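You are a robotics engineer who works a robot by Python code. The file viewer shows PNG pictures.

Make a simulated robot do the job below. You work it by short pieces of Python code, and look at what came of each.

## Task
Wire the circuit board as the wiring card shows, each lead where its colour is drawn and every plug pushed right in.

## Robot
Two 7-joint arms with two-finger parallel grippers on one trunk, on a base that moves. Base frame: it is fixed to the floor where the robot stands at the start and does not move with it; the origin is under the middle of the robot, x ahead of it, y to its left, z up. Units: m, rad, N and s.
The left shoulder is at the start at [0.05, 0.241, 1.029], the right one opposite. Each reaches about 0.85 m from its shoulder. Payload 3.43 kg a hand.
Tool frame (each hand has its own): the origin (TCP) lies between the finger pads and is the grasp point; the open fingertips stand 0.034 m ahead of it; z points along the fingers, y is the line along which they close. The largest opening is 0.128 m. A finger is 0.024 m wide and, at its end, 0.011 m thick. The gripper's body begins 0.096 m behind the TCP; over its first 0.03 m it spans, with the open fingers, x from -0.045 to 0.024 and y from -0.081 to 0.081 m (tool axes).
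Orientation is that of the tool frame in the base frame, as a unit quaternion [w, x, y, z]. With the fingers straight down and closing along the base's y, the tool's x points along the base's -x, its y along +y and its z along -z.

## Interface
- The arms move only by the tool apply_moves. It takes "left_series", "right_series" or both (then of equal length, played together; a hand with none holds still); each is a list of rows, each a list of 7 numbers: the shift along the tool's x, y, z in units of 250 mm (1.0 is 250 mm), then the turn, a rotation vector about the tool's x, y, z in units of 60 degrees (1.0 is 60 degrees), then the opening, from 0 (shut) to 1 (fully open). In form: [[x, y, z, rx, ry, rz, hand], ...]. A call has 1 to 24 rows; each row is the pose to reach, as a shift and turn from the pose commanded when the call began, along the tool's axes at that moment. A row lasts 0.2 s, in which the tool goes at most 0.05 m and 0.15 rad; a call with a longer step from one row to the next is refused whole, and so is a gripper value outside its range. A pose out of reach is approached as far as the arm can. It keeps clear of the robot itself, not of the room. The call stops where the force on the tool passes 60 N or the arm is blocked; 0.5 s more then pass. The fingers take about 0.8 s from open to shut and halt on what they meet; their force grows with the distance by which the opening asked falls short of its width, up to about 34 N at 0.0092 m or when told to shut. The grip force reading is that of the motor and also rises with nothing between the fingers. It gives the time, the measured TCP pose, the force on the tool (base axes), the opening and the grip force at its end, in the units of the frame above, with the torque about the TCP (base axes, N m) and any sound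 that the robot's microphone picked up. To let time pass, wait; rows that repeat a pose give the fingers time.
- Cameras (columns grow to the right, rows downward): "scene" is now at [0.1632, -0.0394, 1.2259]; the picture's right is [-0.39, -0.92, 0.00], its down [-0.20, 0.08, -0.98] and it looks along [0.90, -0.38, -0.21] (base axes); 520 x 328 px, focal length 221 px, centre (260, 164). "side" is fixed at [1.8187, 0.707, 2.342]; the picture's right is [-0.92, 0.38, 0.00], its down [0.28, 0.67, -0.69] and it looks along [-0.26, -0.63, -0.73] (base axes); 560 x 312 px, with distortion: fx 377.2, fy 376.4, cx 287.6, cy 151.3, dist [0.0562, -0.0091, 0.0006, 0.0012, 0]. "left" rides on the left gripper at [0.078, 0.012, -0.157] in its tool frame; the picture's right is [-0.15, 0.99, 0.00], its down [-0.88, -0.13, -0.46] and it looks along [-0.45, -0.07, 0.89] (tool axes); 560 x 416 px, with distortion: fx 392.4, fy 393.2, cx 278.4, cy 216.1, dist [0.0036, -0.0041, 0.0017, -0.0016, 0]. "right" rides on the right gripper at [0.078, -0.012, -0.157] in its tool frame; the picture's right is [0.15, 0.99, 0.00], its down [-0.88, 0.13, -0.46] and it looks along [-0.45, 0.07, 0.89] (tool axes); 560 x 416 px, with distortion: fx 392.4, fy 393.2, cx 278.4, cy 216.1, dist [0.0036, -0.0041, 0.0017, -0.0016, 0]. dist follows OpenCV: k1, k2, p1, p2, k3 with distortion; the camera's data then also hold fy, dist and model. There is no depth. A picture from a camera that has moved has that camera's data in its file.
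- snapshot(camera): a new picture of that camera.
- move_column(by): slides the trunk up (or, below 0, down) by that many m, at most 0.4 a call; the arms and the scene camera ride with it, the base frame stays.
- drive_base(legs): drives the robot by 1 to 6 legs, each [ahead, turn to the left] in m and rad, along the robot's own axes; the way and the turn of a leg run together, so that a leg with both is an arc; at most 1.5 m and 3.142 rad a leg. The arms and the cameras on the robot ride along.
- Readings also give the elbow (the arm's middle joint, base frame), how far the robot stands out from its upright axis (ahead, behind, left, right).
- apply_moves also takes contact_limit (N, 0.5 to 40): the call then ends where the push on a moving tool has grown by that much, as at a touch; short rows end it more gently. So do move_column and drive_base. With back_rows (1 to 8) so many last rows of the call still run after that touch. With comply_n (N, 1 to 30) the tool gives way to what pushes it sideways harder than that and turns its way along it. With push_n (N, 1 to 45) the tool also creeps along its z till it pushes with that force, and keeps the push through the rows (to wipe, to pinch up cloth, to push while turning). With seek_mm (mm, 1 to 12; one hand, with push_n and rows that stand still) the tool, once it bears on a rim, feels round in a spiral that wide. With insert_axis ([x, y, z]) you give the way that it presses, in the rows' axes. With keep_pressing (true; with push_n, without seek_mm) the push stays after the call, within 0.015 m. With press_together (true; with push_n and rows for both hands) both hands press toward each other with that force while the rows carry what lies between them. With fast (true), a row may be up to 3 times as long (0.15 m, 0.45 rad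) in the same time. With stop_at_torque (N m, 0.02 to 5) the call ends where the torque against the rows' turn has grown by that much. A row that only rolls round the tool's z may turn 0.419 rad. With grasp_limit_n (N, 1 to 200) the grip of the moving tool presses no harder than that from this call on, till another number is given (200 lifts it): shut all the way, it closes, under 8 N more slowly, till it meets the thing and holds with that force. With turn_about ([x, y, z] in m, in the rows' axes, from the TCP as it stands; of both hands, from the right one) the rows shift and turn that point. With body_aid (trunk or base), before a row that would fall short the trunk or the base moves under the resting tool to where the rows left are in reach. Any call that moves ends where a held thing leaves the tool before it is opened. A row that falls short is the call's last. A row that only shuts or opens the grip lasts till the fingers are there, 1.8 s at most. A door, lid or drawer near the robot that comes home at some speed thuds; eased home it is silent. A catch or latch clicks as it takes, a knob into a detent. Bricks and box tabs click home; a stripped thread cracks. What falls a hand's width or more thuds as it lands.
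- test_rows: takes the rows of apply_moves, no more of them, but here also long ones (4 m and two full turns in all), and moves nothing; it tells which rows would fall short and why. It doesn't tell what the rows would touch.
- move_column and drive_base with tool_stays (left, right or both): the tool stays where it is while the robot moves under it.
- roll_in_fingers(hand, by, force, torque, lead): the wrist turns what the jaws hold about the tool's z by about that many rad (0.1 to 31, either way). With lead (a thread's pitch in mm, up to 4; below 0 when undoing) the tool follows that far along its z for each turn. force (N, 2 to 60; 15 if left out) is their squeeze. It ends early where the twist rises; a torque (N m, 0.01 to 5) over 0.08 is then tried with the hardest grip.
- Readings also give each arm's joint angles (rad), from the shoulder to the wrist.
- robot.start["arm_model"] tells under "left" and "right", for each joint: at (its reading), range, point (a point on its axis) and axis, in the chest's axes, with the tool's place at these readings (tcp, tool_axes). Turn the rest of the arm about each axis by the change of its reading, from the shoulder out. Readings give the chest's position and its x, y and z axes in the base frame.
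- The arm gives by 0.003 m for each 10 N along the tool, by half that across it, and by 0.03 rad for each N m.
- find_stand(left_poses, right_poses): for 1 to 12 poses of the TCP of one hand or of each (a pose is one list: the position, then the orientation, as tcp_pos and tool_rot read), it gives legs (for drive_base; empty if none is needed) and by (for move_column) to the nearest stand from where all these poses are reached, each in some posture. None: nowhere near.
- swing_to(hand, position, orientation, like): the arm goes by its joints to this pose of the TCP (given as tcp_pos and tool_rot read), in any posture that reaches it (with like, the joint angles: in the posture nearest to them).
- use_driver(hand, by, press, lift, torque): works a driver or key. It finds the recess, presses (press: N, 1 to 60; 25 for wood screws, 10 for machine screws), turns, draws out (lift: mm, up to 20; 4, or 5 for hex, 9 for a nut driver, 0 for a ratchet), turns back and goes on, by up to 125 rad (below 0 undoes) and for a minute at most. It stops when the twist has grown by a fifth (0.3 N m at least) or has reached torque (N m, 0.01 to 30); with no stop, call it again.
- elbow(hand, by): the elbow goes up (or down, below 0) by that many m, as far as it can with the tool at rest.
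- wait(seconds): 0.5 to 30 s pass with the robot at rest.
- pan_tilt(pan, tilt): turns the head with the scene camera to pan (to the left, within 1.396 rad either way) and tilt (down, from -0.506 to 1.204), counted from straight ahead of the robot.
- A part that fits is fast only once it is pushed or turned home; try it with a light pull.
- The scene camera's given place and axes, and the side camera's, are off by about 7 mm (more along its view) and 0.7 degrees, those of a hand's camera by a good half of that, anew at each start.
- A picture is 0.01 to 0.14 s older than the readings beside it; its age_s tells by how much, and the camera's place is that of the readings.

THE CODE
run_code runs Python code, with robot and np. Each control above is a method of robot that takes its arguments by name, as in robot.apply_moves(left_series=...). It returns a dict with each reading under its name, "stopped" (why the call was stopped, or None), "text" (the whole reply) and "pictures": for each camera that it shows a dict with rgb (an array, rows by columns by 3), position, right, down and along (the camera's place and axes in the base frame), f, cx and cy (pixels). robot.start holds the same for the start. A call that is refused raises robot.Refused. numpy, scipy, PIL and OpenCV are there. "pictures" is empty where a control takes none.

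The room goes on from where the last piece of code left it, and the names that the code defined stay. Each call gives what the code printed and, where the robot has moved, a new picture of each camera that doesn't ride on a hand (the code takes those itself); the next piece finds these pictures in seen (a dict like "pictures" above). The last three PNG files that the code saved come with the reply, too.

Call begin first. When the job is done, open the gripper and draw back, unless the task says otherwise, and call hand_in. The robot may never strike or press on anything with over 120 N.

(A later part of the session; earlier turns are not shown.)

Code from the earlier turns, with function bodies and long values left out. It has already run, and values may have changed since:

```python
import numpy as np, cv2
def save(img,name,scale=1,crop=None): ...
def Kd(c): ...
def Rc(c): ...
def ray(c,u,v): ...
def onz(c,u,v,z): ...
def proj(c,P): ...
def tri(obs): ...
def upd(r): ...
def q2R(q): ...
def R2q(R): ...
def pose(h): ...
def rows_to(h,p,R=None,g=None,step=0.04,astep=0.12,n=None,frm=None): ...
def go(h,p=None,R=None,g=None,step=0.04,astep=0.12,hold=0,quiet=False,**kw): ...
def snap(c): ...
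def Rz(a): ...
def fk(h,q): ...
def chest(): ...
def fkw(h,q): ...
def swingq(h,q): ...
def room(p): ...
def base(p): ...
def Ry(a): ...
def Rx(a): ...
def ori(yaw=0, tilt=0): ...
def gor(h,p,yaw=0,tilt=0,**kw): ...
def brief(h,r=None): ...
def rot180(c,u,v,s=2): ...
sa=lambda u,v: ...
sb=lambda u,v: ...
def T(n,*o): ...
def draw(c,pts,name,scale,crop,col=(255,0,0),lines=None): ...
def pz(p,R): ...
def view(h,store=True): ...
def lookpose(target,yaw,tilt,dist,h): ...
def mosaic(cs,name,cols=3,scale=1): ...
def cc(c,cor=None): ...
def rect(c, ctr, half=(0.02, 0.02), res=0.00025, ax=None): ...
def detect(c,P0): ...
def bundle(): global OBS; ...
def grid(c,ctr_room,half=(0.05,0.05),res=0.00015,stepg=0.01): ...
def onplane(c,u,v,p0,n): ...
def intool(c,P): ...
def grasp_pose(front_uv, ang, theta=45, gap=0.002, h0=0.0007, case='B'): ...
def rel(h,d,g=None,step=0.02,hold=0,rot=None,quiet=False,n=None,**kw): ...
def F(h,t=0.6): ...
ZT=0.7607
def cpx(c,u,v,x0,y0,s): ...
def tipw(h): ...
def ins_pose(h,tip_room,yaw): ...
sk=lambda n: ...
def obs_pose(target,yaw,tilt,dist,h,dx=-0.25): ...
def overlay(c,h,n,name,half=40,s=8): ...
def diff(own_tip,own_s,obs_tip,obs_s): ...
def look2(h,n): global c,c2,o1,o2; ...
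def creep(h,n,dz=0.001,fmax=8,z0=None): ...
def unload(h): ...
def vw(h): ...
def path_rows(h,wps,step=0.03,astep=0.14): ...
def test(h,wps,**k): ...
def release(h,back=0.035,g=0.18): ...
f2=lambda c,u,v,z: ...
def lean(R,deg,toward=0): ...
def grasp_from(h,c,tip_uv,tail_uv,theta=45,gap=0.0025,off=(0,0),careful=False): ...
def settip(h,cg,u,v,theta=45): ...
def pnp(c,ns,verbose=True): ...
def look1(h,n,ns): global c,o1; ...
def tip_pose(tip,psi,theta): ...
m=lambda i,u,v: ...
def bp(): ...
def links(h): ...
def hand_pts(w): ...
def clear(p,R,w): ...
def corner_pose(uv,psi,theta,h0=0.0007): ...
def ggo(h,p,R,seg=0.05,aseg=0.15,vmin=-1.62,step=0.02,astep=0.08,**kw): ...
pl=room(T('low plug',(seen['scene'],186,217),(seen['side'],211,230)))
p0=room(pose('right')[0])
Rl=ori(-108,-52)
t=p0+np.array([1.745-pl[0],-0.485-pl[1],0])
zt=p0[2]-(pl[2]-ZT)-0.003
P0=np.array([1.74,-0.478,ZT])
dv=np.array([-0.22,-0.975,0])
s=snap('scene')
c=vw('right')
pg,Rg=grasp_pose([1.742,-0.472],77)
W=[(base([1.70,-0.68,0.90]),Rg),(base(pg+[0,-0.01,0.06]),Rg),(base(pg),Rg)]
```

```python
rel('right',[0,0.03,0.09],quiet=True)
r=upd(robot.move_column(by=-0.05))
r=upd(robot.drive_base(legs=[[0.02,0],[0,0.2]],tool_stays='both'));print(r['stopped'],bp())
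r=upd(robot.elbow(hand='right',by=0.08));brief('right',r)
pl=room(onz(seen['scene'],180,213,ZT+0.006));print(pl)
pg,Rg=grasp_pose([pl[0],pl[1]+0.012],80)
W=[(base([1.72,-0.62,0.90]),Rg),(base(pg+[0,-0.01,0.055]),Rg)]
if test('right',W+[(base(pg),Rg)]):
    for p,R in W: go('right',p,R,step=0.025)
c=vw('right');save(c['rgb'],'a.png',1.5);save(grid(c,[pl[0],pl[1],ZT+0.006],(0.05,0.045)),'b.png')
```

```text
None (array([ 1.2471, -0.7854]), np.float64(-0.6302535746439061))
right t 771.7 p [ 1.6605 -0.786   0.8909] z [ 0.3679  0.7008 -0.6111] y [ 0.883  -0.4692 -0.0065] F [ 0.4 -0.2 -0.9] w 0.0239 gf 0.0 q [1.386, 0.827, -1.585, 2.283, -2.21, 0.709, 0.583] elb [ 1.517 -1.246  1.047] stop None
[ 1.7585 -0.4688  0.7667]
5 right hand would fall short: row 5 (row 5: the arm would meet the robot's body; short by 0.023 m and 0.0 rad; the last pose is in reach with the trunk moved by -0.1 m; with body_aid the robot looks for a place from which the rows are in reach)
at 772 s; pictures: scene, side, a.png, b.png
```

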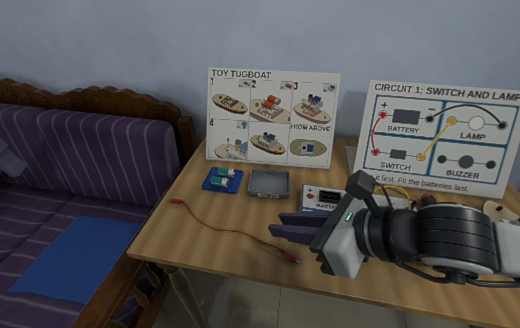

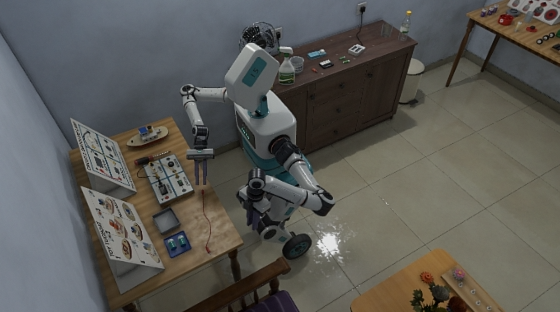

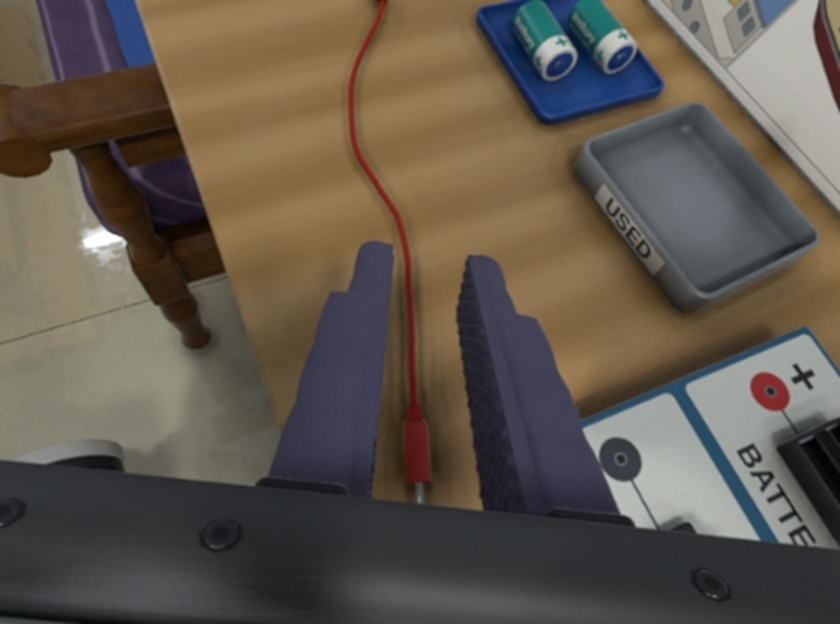

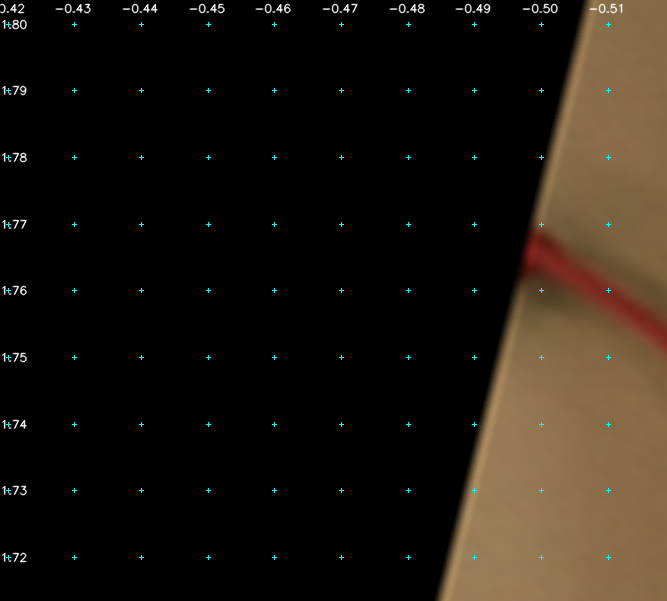

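```python
r=upd(robot.drive_base(legs=[[0,0.25]]));print(r['stopped'],bp());brief('right',r);brief('left')
pg,Rg=grasp_pose([1.767,-0.46],88)
W=[(base([1.72,-0.62,0.90]),Rg),(base(pg+[0,-0.01,0.055]),Rg)]
if test('right',W+[(base(pg),Rg)]):
    for p,R in W: go('right',p,R,step=0.025)
c=vw('right');save(c['rgb'],'a.png',1.5);save(grid(c,[1.767,-0.47,ZT+0.006],(0.05,0.045)),'b.png')
```

```text
None (array([ 1.2492, -0.786 ]), np.float64(13.464508185574346))
right t 773.5 p [ 1.6465 -0.6861  0.8896] z [ 0.1822  0.7701 -0.6113] y [ 0.9719 -0.2354 -0.0069] F [-1.   0.4  0.2] w 0.0239 gf 0.0 q [1.384, 0.829, -1.581, 2.283, -2.206, 0.71, 0.579] elb [ 1.621 -1.166  1.049] stop None
left t 773.5 p [ 1.4664 -0.2738  1.0405] z [ 0.1496  0.091  -0.9845] y [-0.5287  0.8488 -0.0019] F [ 0.5 -0.5 -0.5] w 0.0193 gf 0.1 q [2.356, 1.553, -1.71, 2.011, -1.395, 2.019, -2.344] elb [ 1.189 -0.237  1.106] stop None
4 every row is in reach
right t 774.8 p [ 1.7212 -0.6185  0.9021] z [ 0.0241  0.7052 -0.7086] y [ 0.9995 -0.0322  0.002 ] F [ 0.3 -0.1  0.6] w 0.0239 gf 0.1 q [1.548, 0.532, -1.6, 1.742, -1.508, 0.754, -0.129] elb [ 1.659 -1.079  1.081] stop None
right t 776.4 p [ 1.7645 -0.5057  0.8475] z [ 0.02    0.7084 -0.7055] y [ 0.9994 -0.0347 -0.0065] F [0.3 0.5 0.5] w 0.0239 gf 0.1 q [1.414, 0.119, -1.573, 1.168, -1.447, 0.738, -0.361] elb [ 1.657 -0.955  1.04 ] stop None
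at 777 s; pictures: scene, side, a.png, b.png
```

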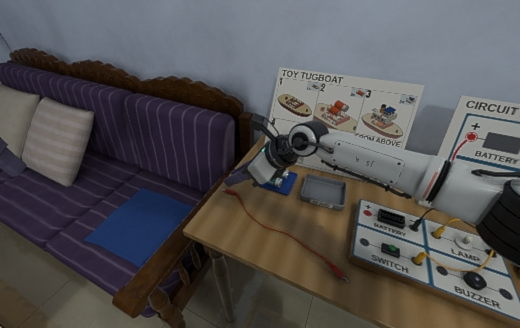

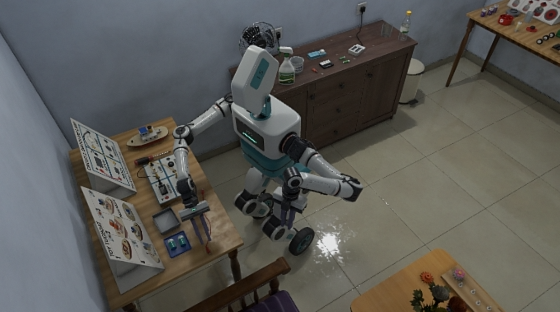

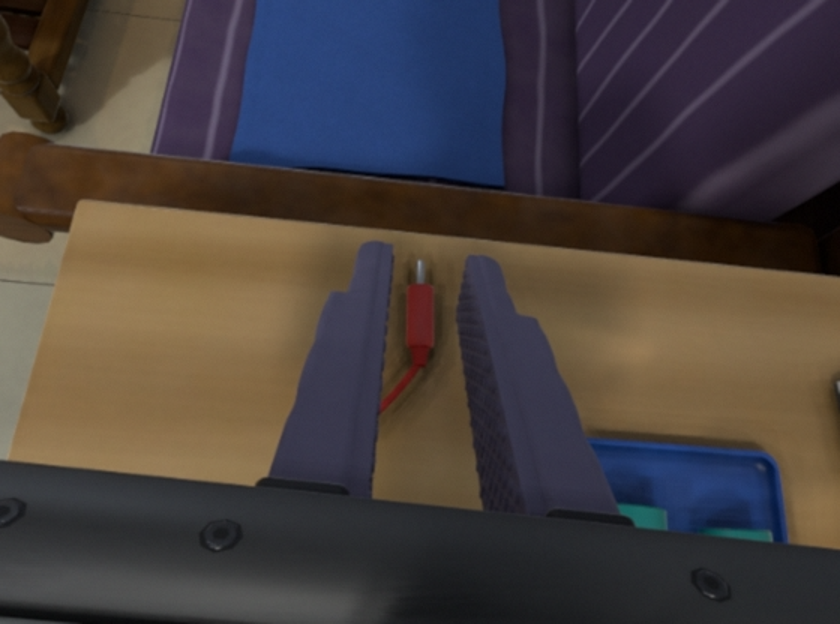

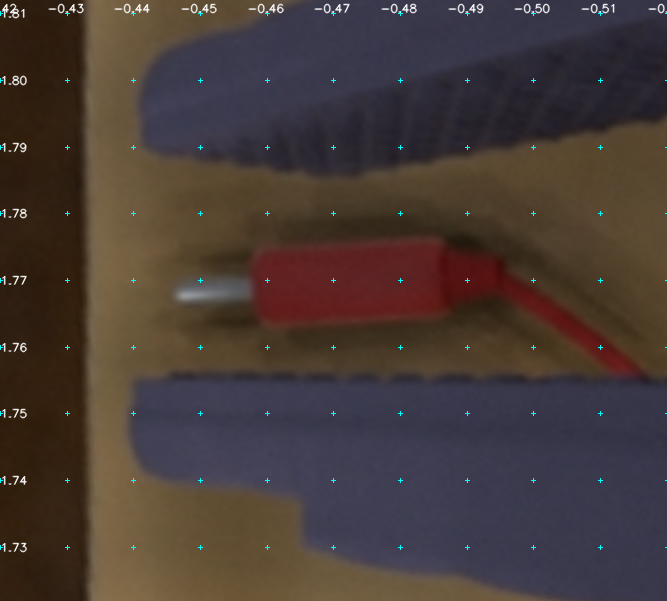

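```python
r=grasp_from('right',c,[1.7682,-0.446],[1.771,-0.4955])
rel('right',[0,0,0.0005],quiet=True)
c0_=vw('right')
r=rel('right',[0,0,0],g=0.0,hold=1)
cg=vw('right')
r=rel('right',[0,-0.01,0.04],step=0.01)
c=vw('right')
save(np.hstack([x['rgb'][120:330,180:420] for x in (c0_,cg,c)]),'a.png',2.4)
```

```text
ang 93.2375233220724 d [ 0.0056  0.0107 -0.0541] rot [-0.1037 -0.2701  5.5022]
right t 784.2 p [ 1.7706 -0.4942  0.7913] z [-0.0355  0.7064 -0.7069] y [0.9985 0.0545 0.0042] F [-0.5 -0.3  0.7] w 0.0239 gf 0.2 q [1.288, 0.016, -1.515, 0.927, -1.358, 0.768, -0.696] elb [ 1.644 -0.926  1.001] stop stopped in row 10 (right hand): the force on the tool changed by as much as was asked; the commanded pose now lies on the row's line, as far along as the tool got
   > stopped in row 10 (right hand): the force on the tool changed by as much as was asked; the commanded pose now lies on the row's line, as far along as the tool got
right t 786.2 p [ 1.7706 -0.4941  0.7914] z [-0.0355  0.7064 -0.7069] y [0.9985 0.0545 0.0042] F [ 0.1 -0.  -0.4] w 0.0099 gf 34.3 q [1.288, 0.016, -1.515, 0.927, -1.358, 0.768, -0.696] elb [ 1.644 -0.926  1.001] stop None
right t 788.3 p [ 1.7704 -0.5034  0.8328] z [-0.0368  0.7074 -0.7059] y [0.9985 0.055  0.003 ] F [-0.5 -0.4  0.3] w 0.0099 gf 34.4 q [1.36, 0.082, -1.511, 1.045, -1.365, 0.803, -0.602] elb [ 1.654 -0.943  1.023] stop None
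at 789 s; pictures: scene, side, a.png
```

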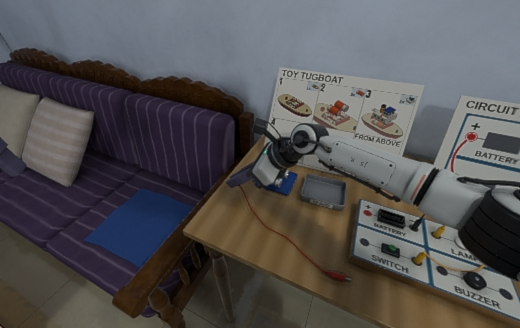

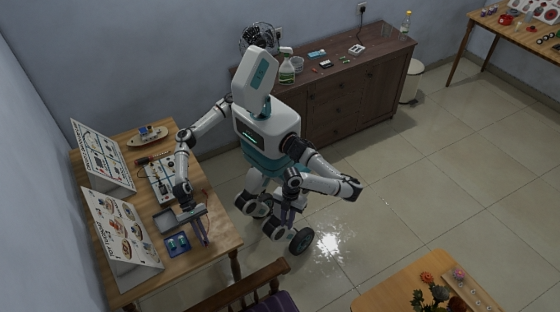

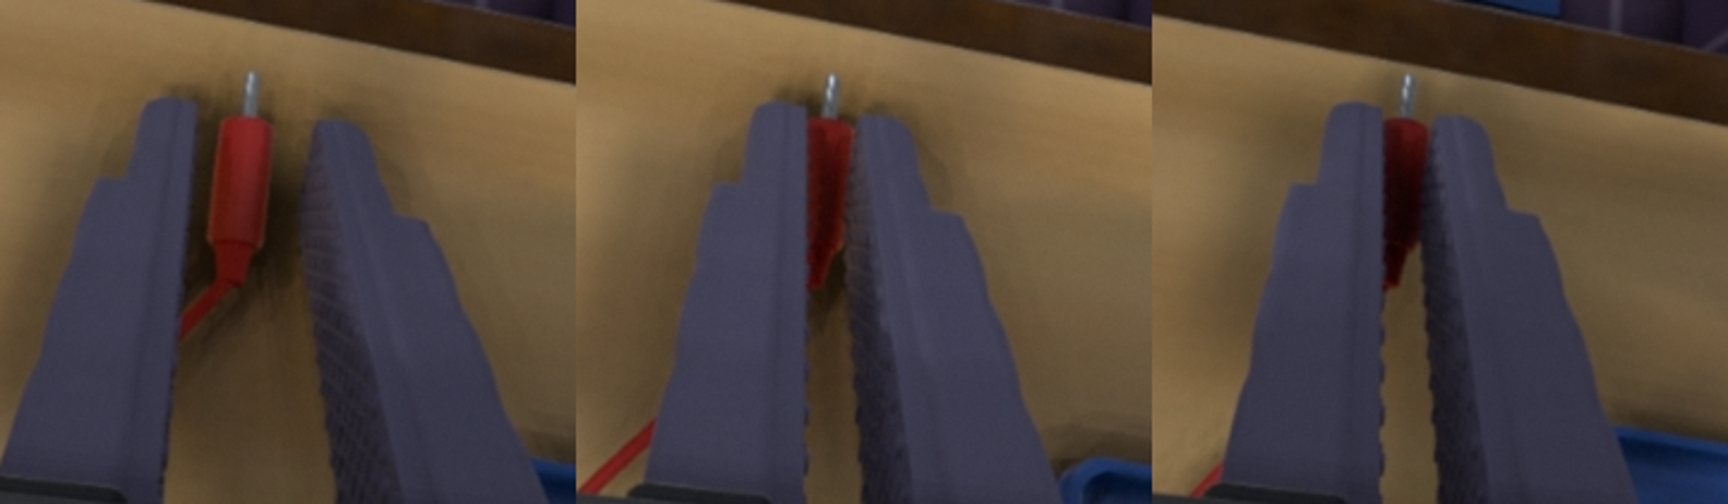

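```python
settip('right',*cpx(cg,833-576,74,180,120,2.4))
pe,Re=ins_pose('right',sk('B+')+[0,0,0.05],-35)
W=[(base([1.78,-0.58,0.90]),ori(-80,-20)),(base([1.80,-0.70,0.92]),ori(-55,20)),(pe,Re)]
if test('right',W+[(pe-[0,0,0.07],Re)]):
    for p,R in W: go('right',p,R,step=0.012,astep=0.06)
c=vw('right');save(c['rgb'],'a.png',1.5)
```

```text
tip tool [ 0.0142 -0.0004  0.0523]
8 every row is in reach
right t 791.5 p [ 1.7798 -0.5814  0.9007] z [-0.0629  0.333  -0.9408] y [ 0.9838  0.1795 -0.0022] F [-0.7 -0.8 -0.1] w 0.0099 gf 34.2 q [1.641, 0.024, -1.576, 0.935, -1.314, 1.326, -0.618] elb [ 1.655 -0.925  1.111] stop None
right t 794.7 p [ 1.801  -0.6994  0.9204] z [ 0.202  -0.2807 -0.9383] y [0.8201 0.5722 0.0053] F [-1.2 -0.5 -0.2] w 0.0099 gf 34.1 q [1.82, -0.026, -1.82, 1.037, -1.51, 1.695, -0.927] elb [ 1.641 -0.911  1.162] stop None
right t 797.6 p [ 1.8141 -0.8252  0.8843] z [ 0.5754 -0.4063 -0.7098] y [0.5772 0.8166 0.0004] F [-0.3  0.3  0.4] w 0.0099 gf 34.2 q [1.918, 0.248, -2.108, 1.723, -1.894, 1.599, -0.831] elb [ 1.653 -1.     1.184] stop None
at 798 s; pictures: scene, side, a.png
```

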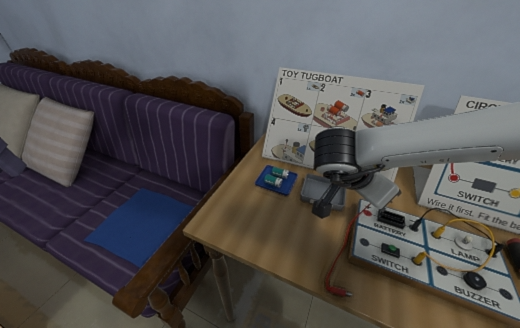

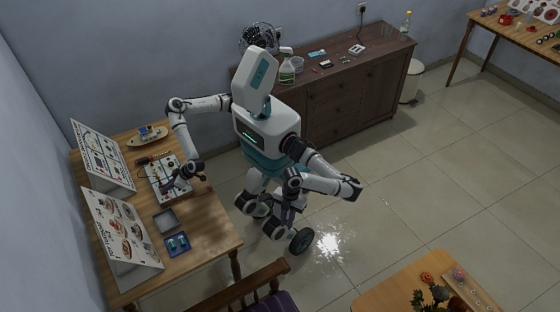

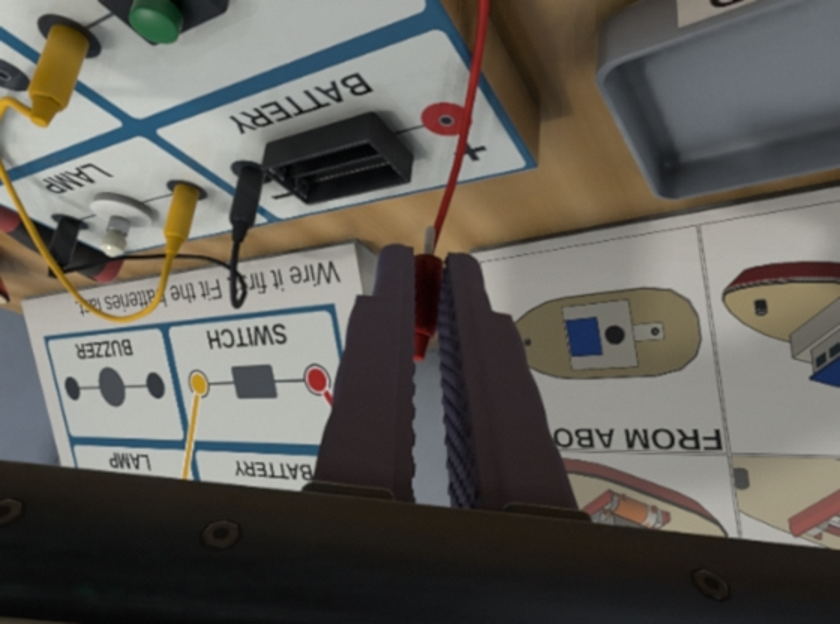

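```python
p,R=obs_pose(sk('B+')+[0,0,0.03],100,-78,0.38,'left');print(room(p),room(p-R[:,2]*0.236))
W=[(base([1.62,-0.42,1.0]),ori(70,-35)),(p+[0,0,0.05],R),(p,R)]
if test('left',W):
    for p_,R_ in W: go('left',p_,R_,g=1.0,step=0.03,quiet=True)
brief('left')
c2=vw('left');save(c2['rgb'],'a.png',2)
```

```text
[ 1.7974 -0.6425  0.8792] [ 1.7573 -0.4151  0.9283]
9 every row is in reach
left t 804.0 p [ 1.7983 -0.6414  0.8772] z [ 0.1774 -0.9621 -0.207 ] y [-0.9835 -0.1807 -0.0031] F [ 0.  -0.4 -0.5] w 0.1281 gf 0.1 q [1.306, 0.501, -1.632, 1.014, -0.185, 1.058, -1.782] elb [ 1.474 -0.347  1.012] stop None
at 804 s; pictures: scene, side, a.png
```

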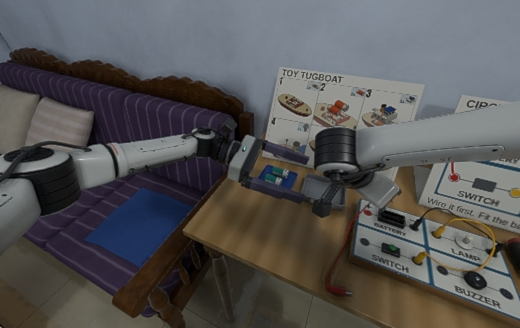

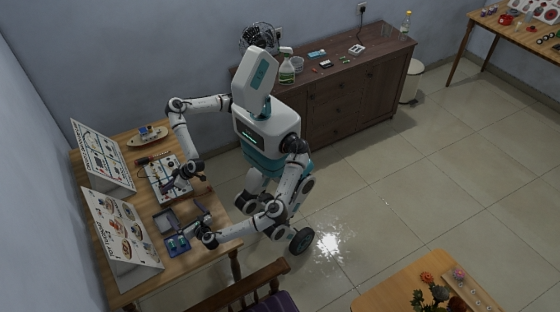

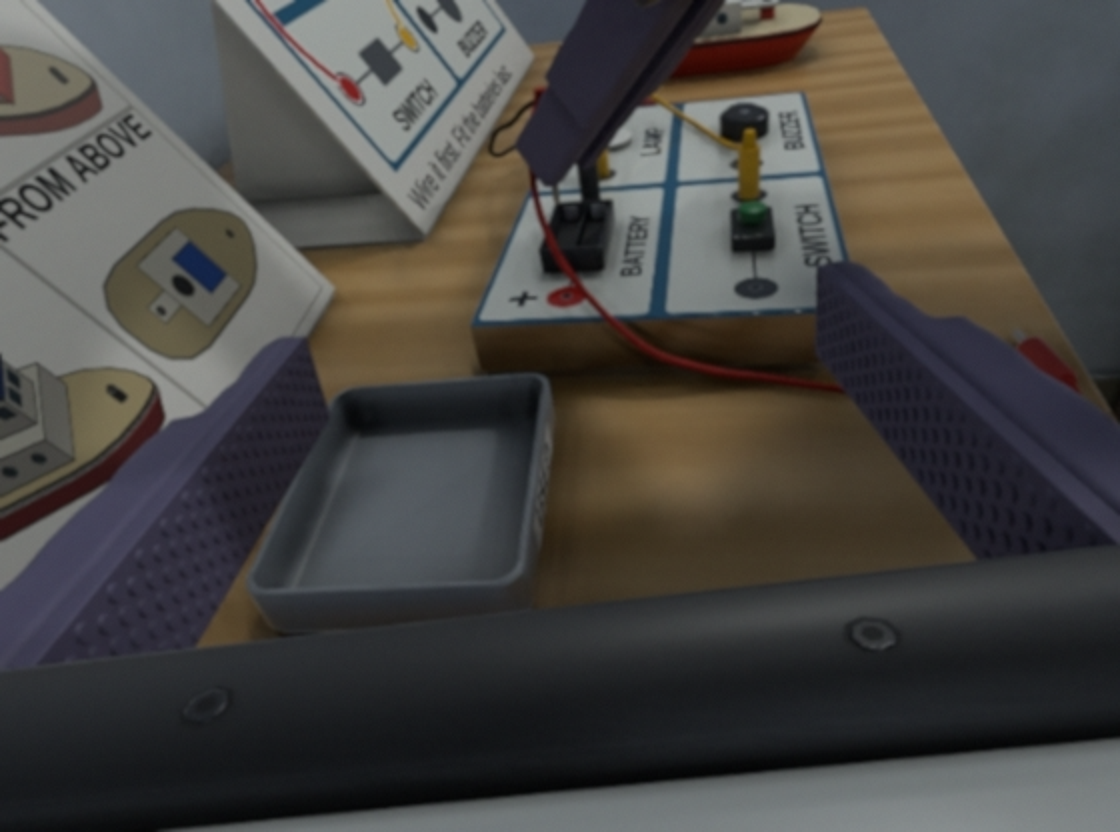

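```python
pe,Re=ins_pose('right',sk('B+')+[0,0,0.014],-35)
go('right',pe,Re,step=0.005)
look2('right','B+');save(c2['rgb'],'b.png',4,(200,60,400,220));save(c['rgb'],'c.png',1.5)
```

```text
right t 806.2 p [ 1.8125 -0.8249  0.8498] z [ 0.5796 -0.4054 -0.7069] y [ 0.5724  0.8199 -0.0009] F [-0.5 -0.6 -0.5] w 0.0099 gf 33.7 q [1.855, 0.229, -2.145, 1.709, -1.944, 1.567, -0.789] elb [ 1.658 -0.993  1.163] stop None
own origin 250 99 tip px (315, 414) socket px (334, 246)
obs origin 245 101 tip px (325, 279) socket px (329, 378)
at 807 s; pictures: scene, side, a.png, b.png, c.png
```

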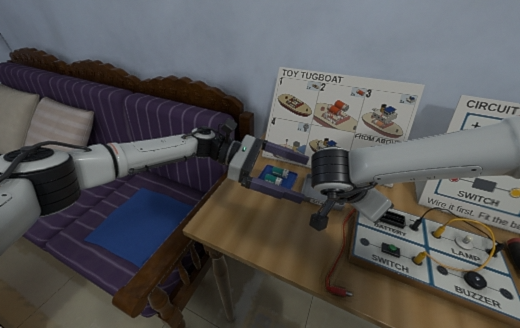

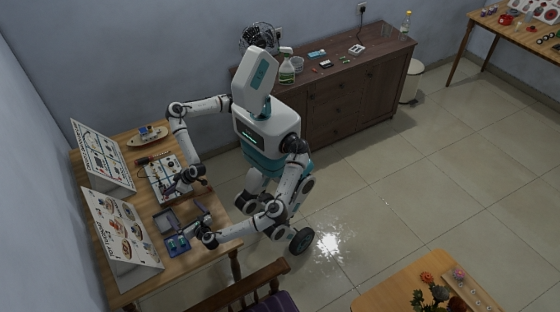

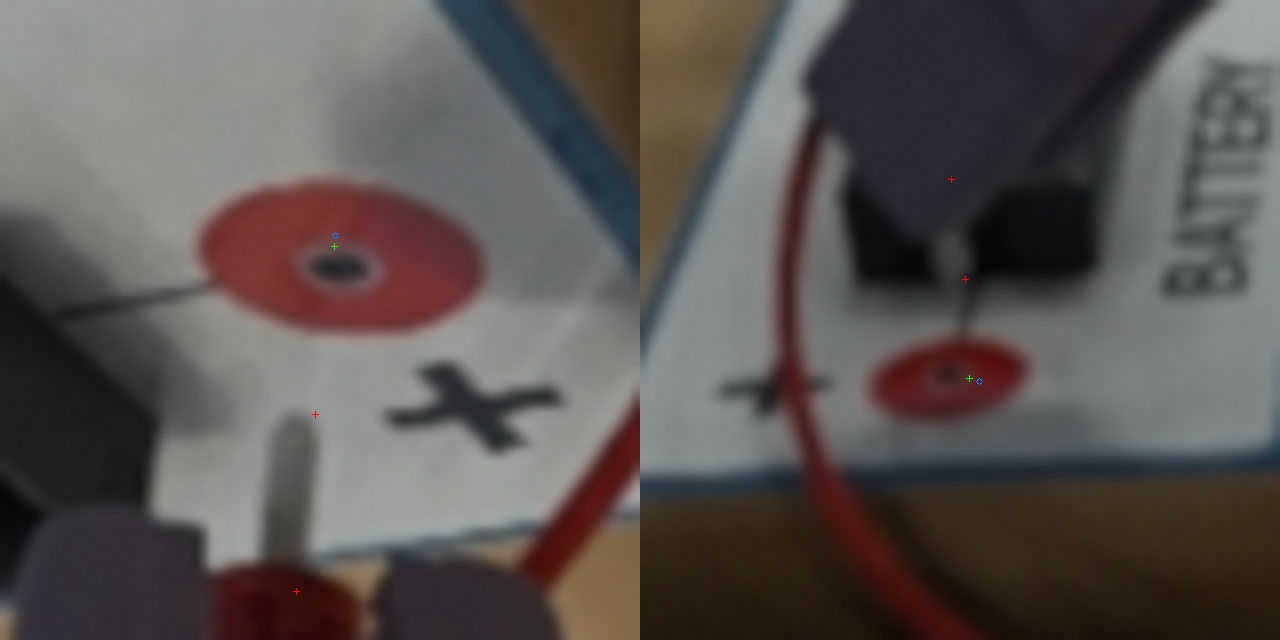

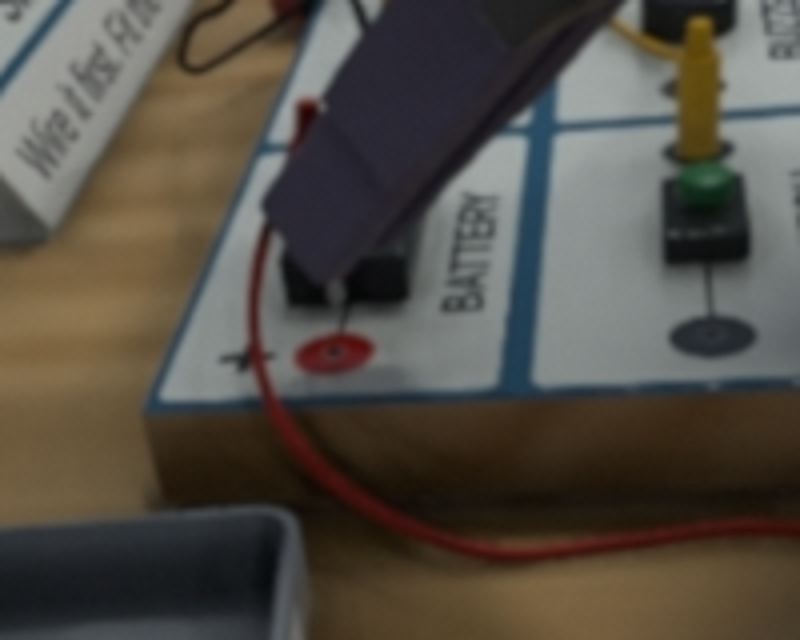

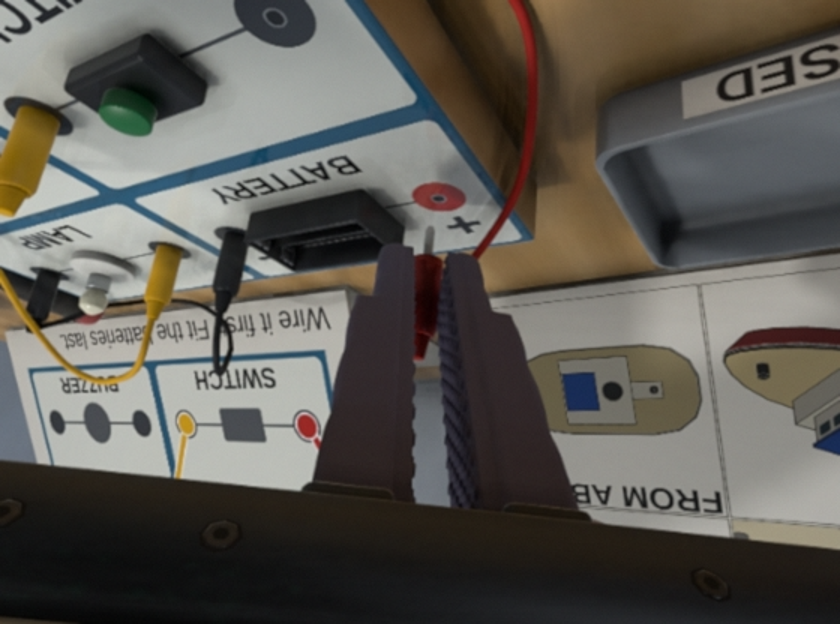

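```python
d=diff((297,412),(340,267),(954,286),(947,375))
r=rel('right',[d[0],d[1],d[2]+0.003],step=0.003,hold=1)
look2('right','B+')
```

```text
tip [ 1.8364 -0.8432  0.8009] [0.0003, 0.0003] socket [ 1.8385 -0.8424  0.7889] [0.0001, 0.0001] socket-tip [ 0.0022  0.0008 -0.012 ]
right t 808.5 p [ 1.8156 -0.8258  0.8396] z [ 0.5793 -0.4024 -0.7089] y [ 0.5702  0.8215 -0.0005] F [ 0.9 -0.3 -0.5] w 0.0099 gf 34.0 q [1.838, 0.223, -2.154, 1.695, -1.958, 1.557, -0.784] elb [ 1.66  -0.988  1.157] stop None
own origin 246 104 tip px (328, 353) socket px (321, 296)
obs origin 244 106 tip px (320, 314) socket px (337, 338)
at 810 s; pictures: scene, side, a.png
```

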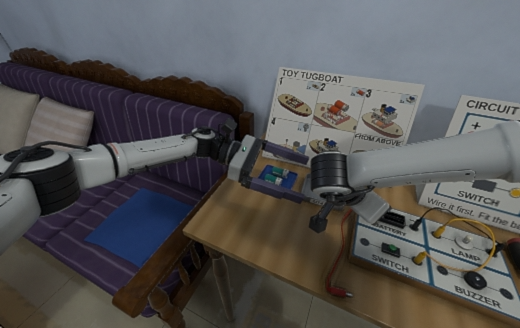

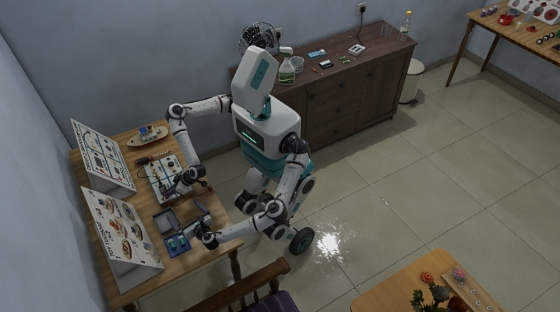

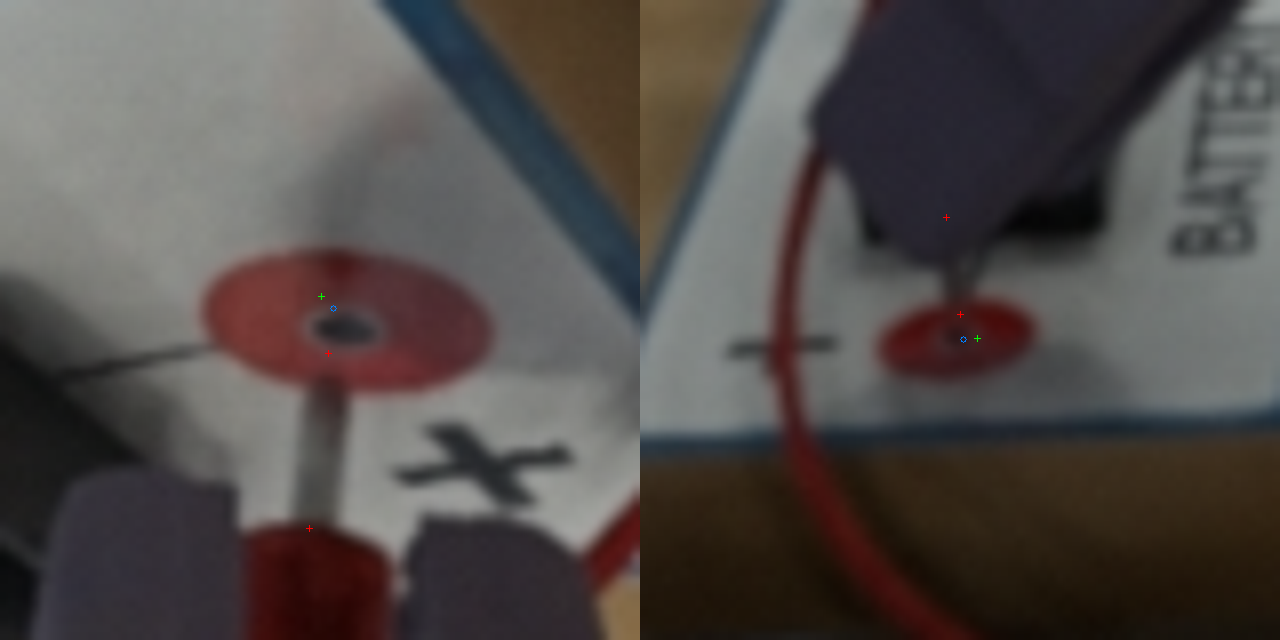

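```python
d=diff((329,372),(346,328),(958,314),(956,335))
r=rel('right',[d[0],d[1],0],hold=1,quiet=True)
creep('right',11,0.001,4)
look2('right','B+')
```

```text
tip [ 1.8376 -0.8412  0.7932] [0.0005, 0.0005] socket [ 1.8381 -0.8406  0.7902] [0.0001, 0.0001] socket-tip [ 0.0004  0.0006 -0.003 ]
0 [ 1.8372 -0.8395  0.7936] [-0.4  0.4  0.8] [0.01, -0.03, -0.02] 0.0099 [] None
1 [ 1.8378 -0.8408  0.792 ] [-0.2 -0.4  0.7] [0.01, 0.03, -0.02] 0.0099 [] None
2 [ 1.8373 -0.8405  0.7906] [ 0.1  0.1 -0.3] [-0.02, 0.01, 0.02] 0.0099 [] None
3 [ 1.8363 -0.841   0.7901] [-0.1 -0.5 -0.5] [-0.02, -0.01, 0.02] 0.0099 [] None
4 [ 1.8377 -0.8406  0.7902] [-0.   0.4 -0.5] [-0.02, 0.01, -0.04] 0.0099 [] None
5 [ 1.8371 -0.8404  0.7873] [-0.4  0.6 -0.9] [0.02, 0.04, 0.0] 0.0099 [] None
6 [ 1.837  -0.8401  0.786 ] [-0.5 -0.3  0.6] [0.01, 0.03, -0.02] 0.0099 [] None
7 [ 1.8363 -0.8401  0.7872] [ 0.4 -0.5  1.1] [-0.03, -0.01, 0.01] 0.0099 [] None
8 [ 1.8366 -0.8402  0.7853] [ 0.3 -0.   1.9] [-0.05, -0.06, 0.02] 0.0099 [] None
9 [ 1.8372 -0.8389  0.7834] [-0.2  0.2  1.6] [-0.02, -0.1, 0.03] 0.0099 [] None
10 [ 1.8373 -0.8389  0.7829] [ 0.5 -0.1  1.8] [-0.02, -0.06, -0.01] 0.0099 [] None
own origin 245 113 tip px (351, 292) socket px (296, 369)
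obs origin 244 111 tip px (326, 354) socket px (336, 299)
at 819 s; pictures: scene, side, a.png
```

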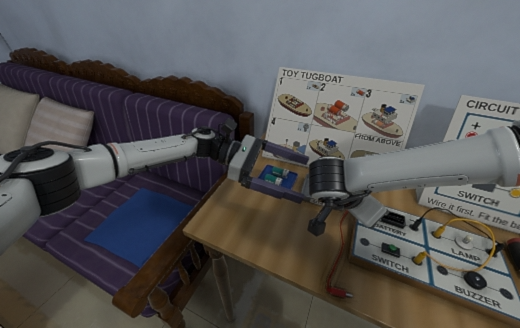

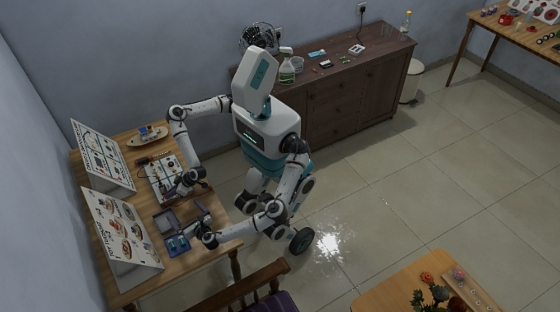

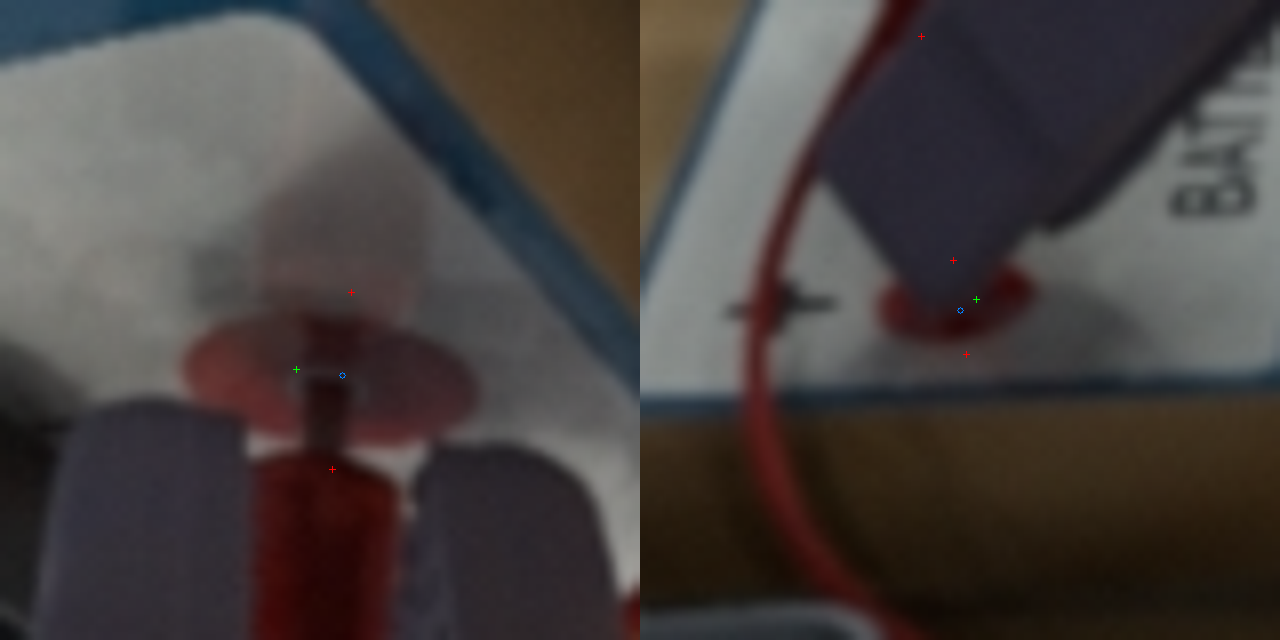

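```python
creep('right',20,0.001,15)
look2('right','B+')
```

```text
0 [ 1.8369 -0.8401  0.7836] [-0.  -0.8  3.4] [-0.06, -0.11, -0.03] 0.0099 [] None
1 [ 1.8369 -0.8401  0.7836] [ 0.5 -0.2  2.5] [-0.05, -0.08, 0.01] 0.0099 [] None
2 [ 1.8368 -0.8398  0.7815] [-0.4  0.1  4.6] [-0.1, -0.07, -0.03] 0.0099 [] None
3 [ 1.8364 -0.8407  0.7814] [-0.7 -0.5  5.7] [-0.08, -0.11, -0.03] 0.0099 [] None
4 [ 1.8364 -0.8407  0.7812] [-0.7 -0.6  6.8] [-0.1, -0.11, -0.02] 0.0099 [] None
5 [ 1.8362 -0.8398  0.7801] [-1.4 -1.2  7.4] [-0.15, -0.14, -0.01] 0.0099 [] None
6 [ 1.8362 -0.8398  0.7798] [ 0.2 -0.7  7.5] [-0.16, -0.18, -0.08] 0.0099 [] None
7 [ 1.8373 -0.8396  0.779 ] [-0.2 -1.2  6.1] [-0.13, -0.14, -0.01] 0.0099 [] None
8 [ 1.8372 -0.8402  0.7765] [ 0.1 -0.8  5.7] [-0.12, -0.12, -0.02] 0.0099 [] None
9 [ 1.8374 -0.8407  0.7773] [-1.6 -1.   6. ] [-0.12, -0.14, -0.07] 0.0099 [] None
10 [ 1.8373 -0.8408  0.777 ] [-1.5 -0.4  7.5] [-0.13, -0.12, -0.03] 0.0099 [] None
11 [ 1.8373 -0.8408  0.777 ] [-1.3 -1.8  9.8] [-0.12, -0.17, -0.03] 0.0099 [] None
12 [ 1.8373 -0.8409  0.777 ] [-2.1 -2.2 12. ] [-0.2, -0.19, -0.02] 0.0099 [] None
13 [ 1.8372 -0.8408  0.777 ] [-3.   0.2 12.3] [-0.2, -0.25, -0.07] 0.0099 [] None
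14 [ 1.8372 -0.8409  0.777 ] [-1.7 -1.9 14.4] [-0.28, -0.23, -0.06] 0.0099 [] None
15 [ 1.8373 -0.8408  0.7769] [-3.2 -1.8 16.4] [-0.25, -0.26, -0.07] 0.0099 [] None
own origin 245 123 tip px (343, 254) socket px (305, 411)
obs origin 243 114 tip px (326, 375) socket px (328, 286)
at 831 s; pictures: scene, side, a.png
```

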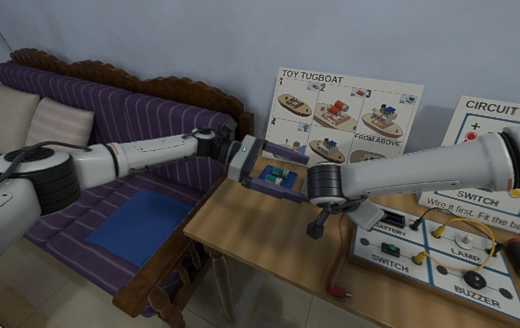

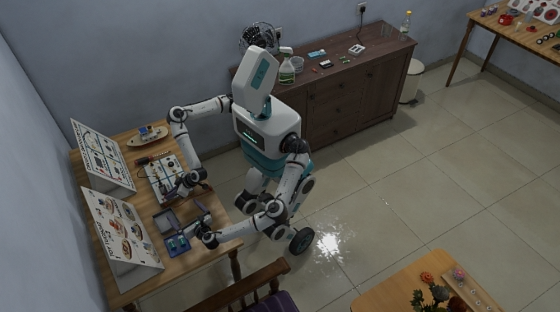

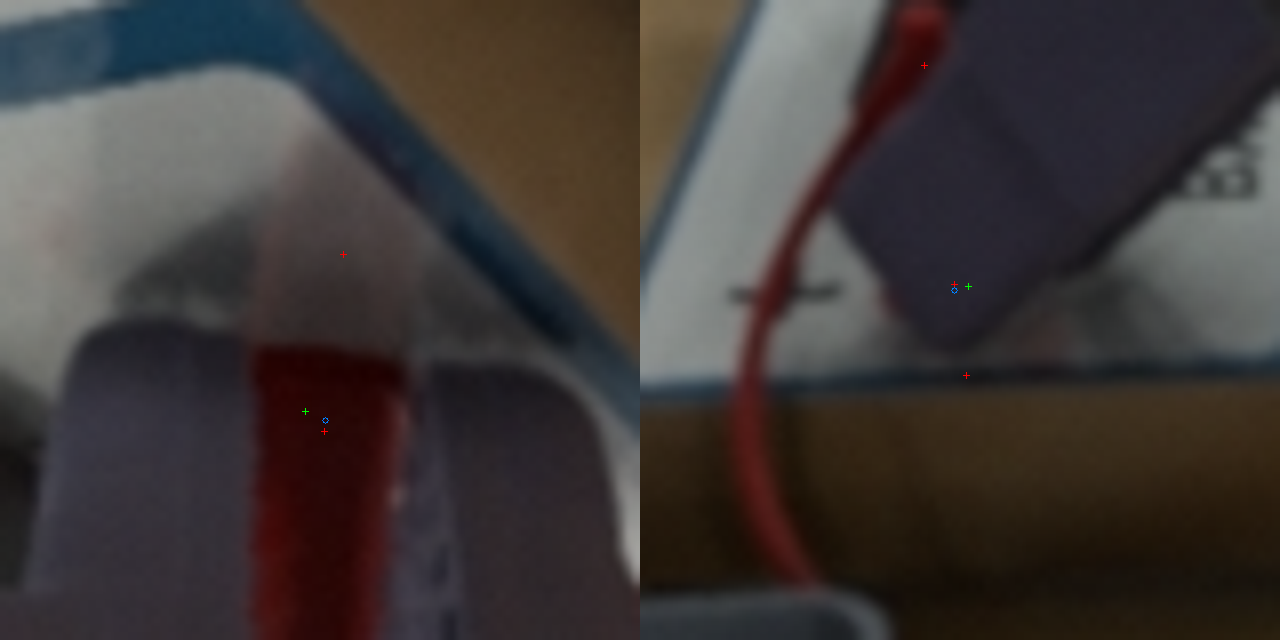

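```python
release('right',back=0.045,g=0.135)
c=vw('right');c2=vw('left');mosaic([c,c2],'a.png',2,1.6)
rel('right',[-0.02,0,0.08],quiet=True)
gor('right',[1.72,-1.05,1.02],-30,15,g=0.25,quiet=True)
p,R=lookpose([1.69,-0.79,0.77],90,-25,0.30,'left');print(room(p))
rel('left',[-0.04,0,0.06],g=0.6,quiet=True)
go('left',p,R)
c=vw('left');save(c['rgb'],'b.png',2);save(grid(c,[1.68,-0.80,ZT+0.006],(0.06,0.06)),'c.png')
```

```text
unload [ 1.8373 -0.8407  0.7769] [-1.4756 -1.6237  9.42  ]
unload [ 1.8374 -0.8407  0.7771] [ 0.6914 -0.8423  2.26  ]
unload [ 1.8371 -0.8407  0.777 ] [ 0.5613 -0.249  -0.02  ]
right t 837.3 p [ 1.7884 -0.8051  0.8556] z [ 0.5771 -0.3996 -0.7122] y [0.5695 0.822  0.0003] F [-0.7  0.4  0.7] w 0.0171 gf 0.0 q [1.859, 0.185, -2.108, 1.742, -1.915, 1.616, -0.74] elb [ 1.655 -0.978  1.165] stop None
[ 1.687  -0.7467  0.8918]
left t 847.2 p [ 1.6876 -0.7462  0.8927] z [-0.0001 -0.422  -0.9066] y [-1.      0.0007 -0.0003] F [-0.1  0.6 -0.3] w 0.0764 gf 0.0 q [2.068, 0.164, -2.166, 1.576, -0.653, 0.812, -0.892] elb [ 1.501 -0.442  1.224] stop None
at 848 s; pictures: scene, side, a.png, b.png, c.png
```

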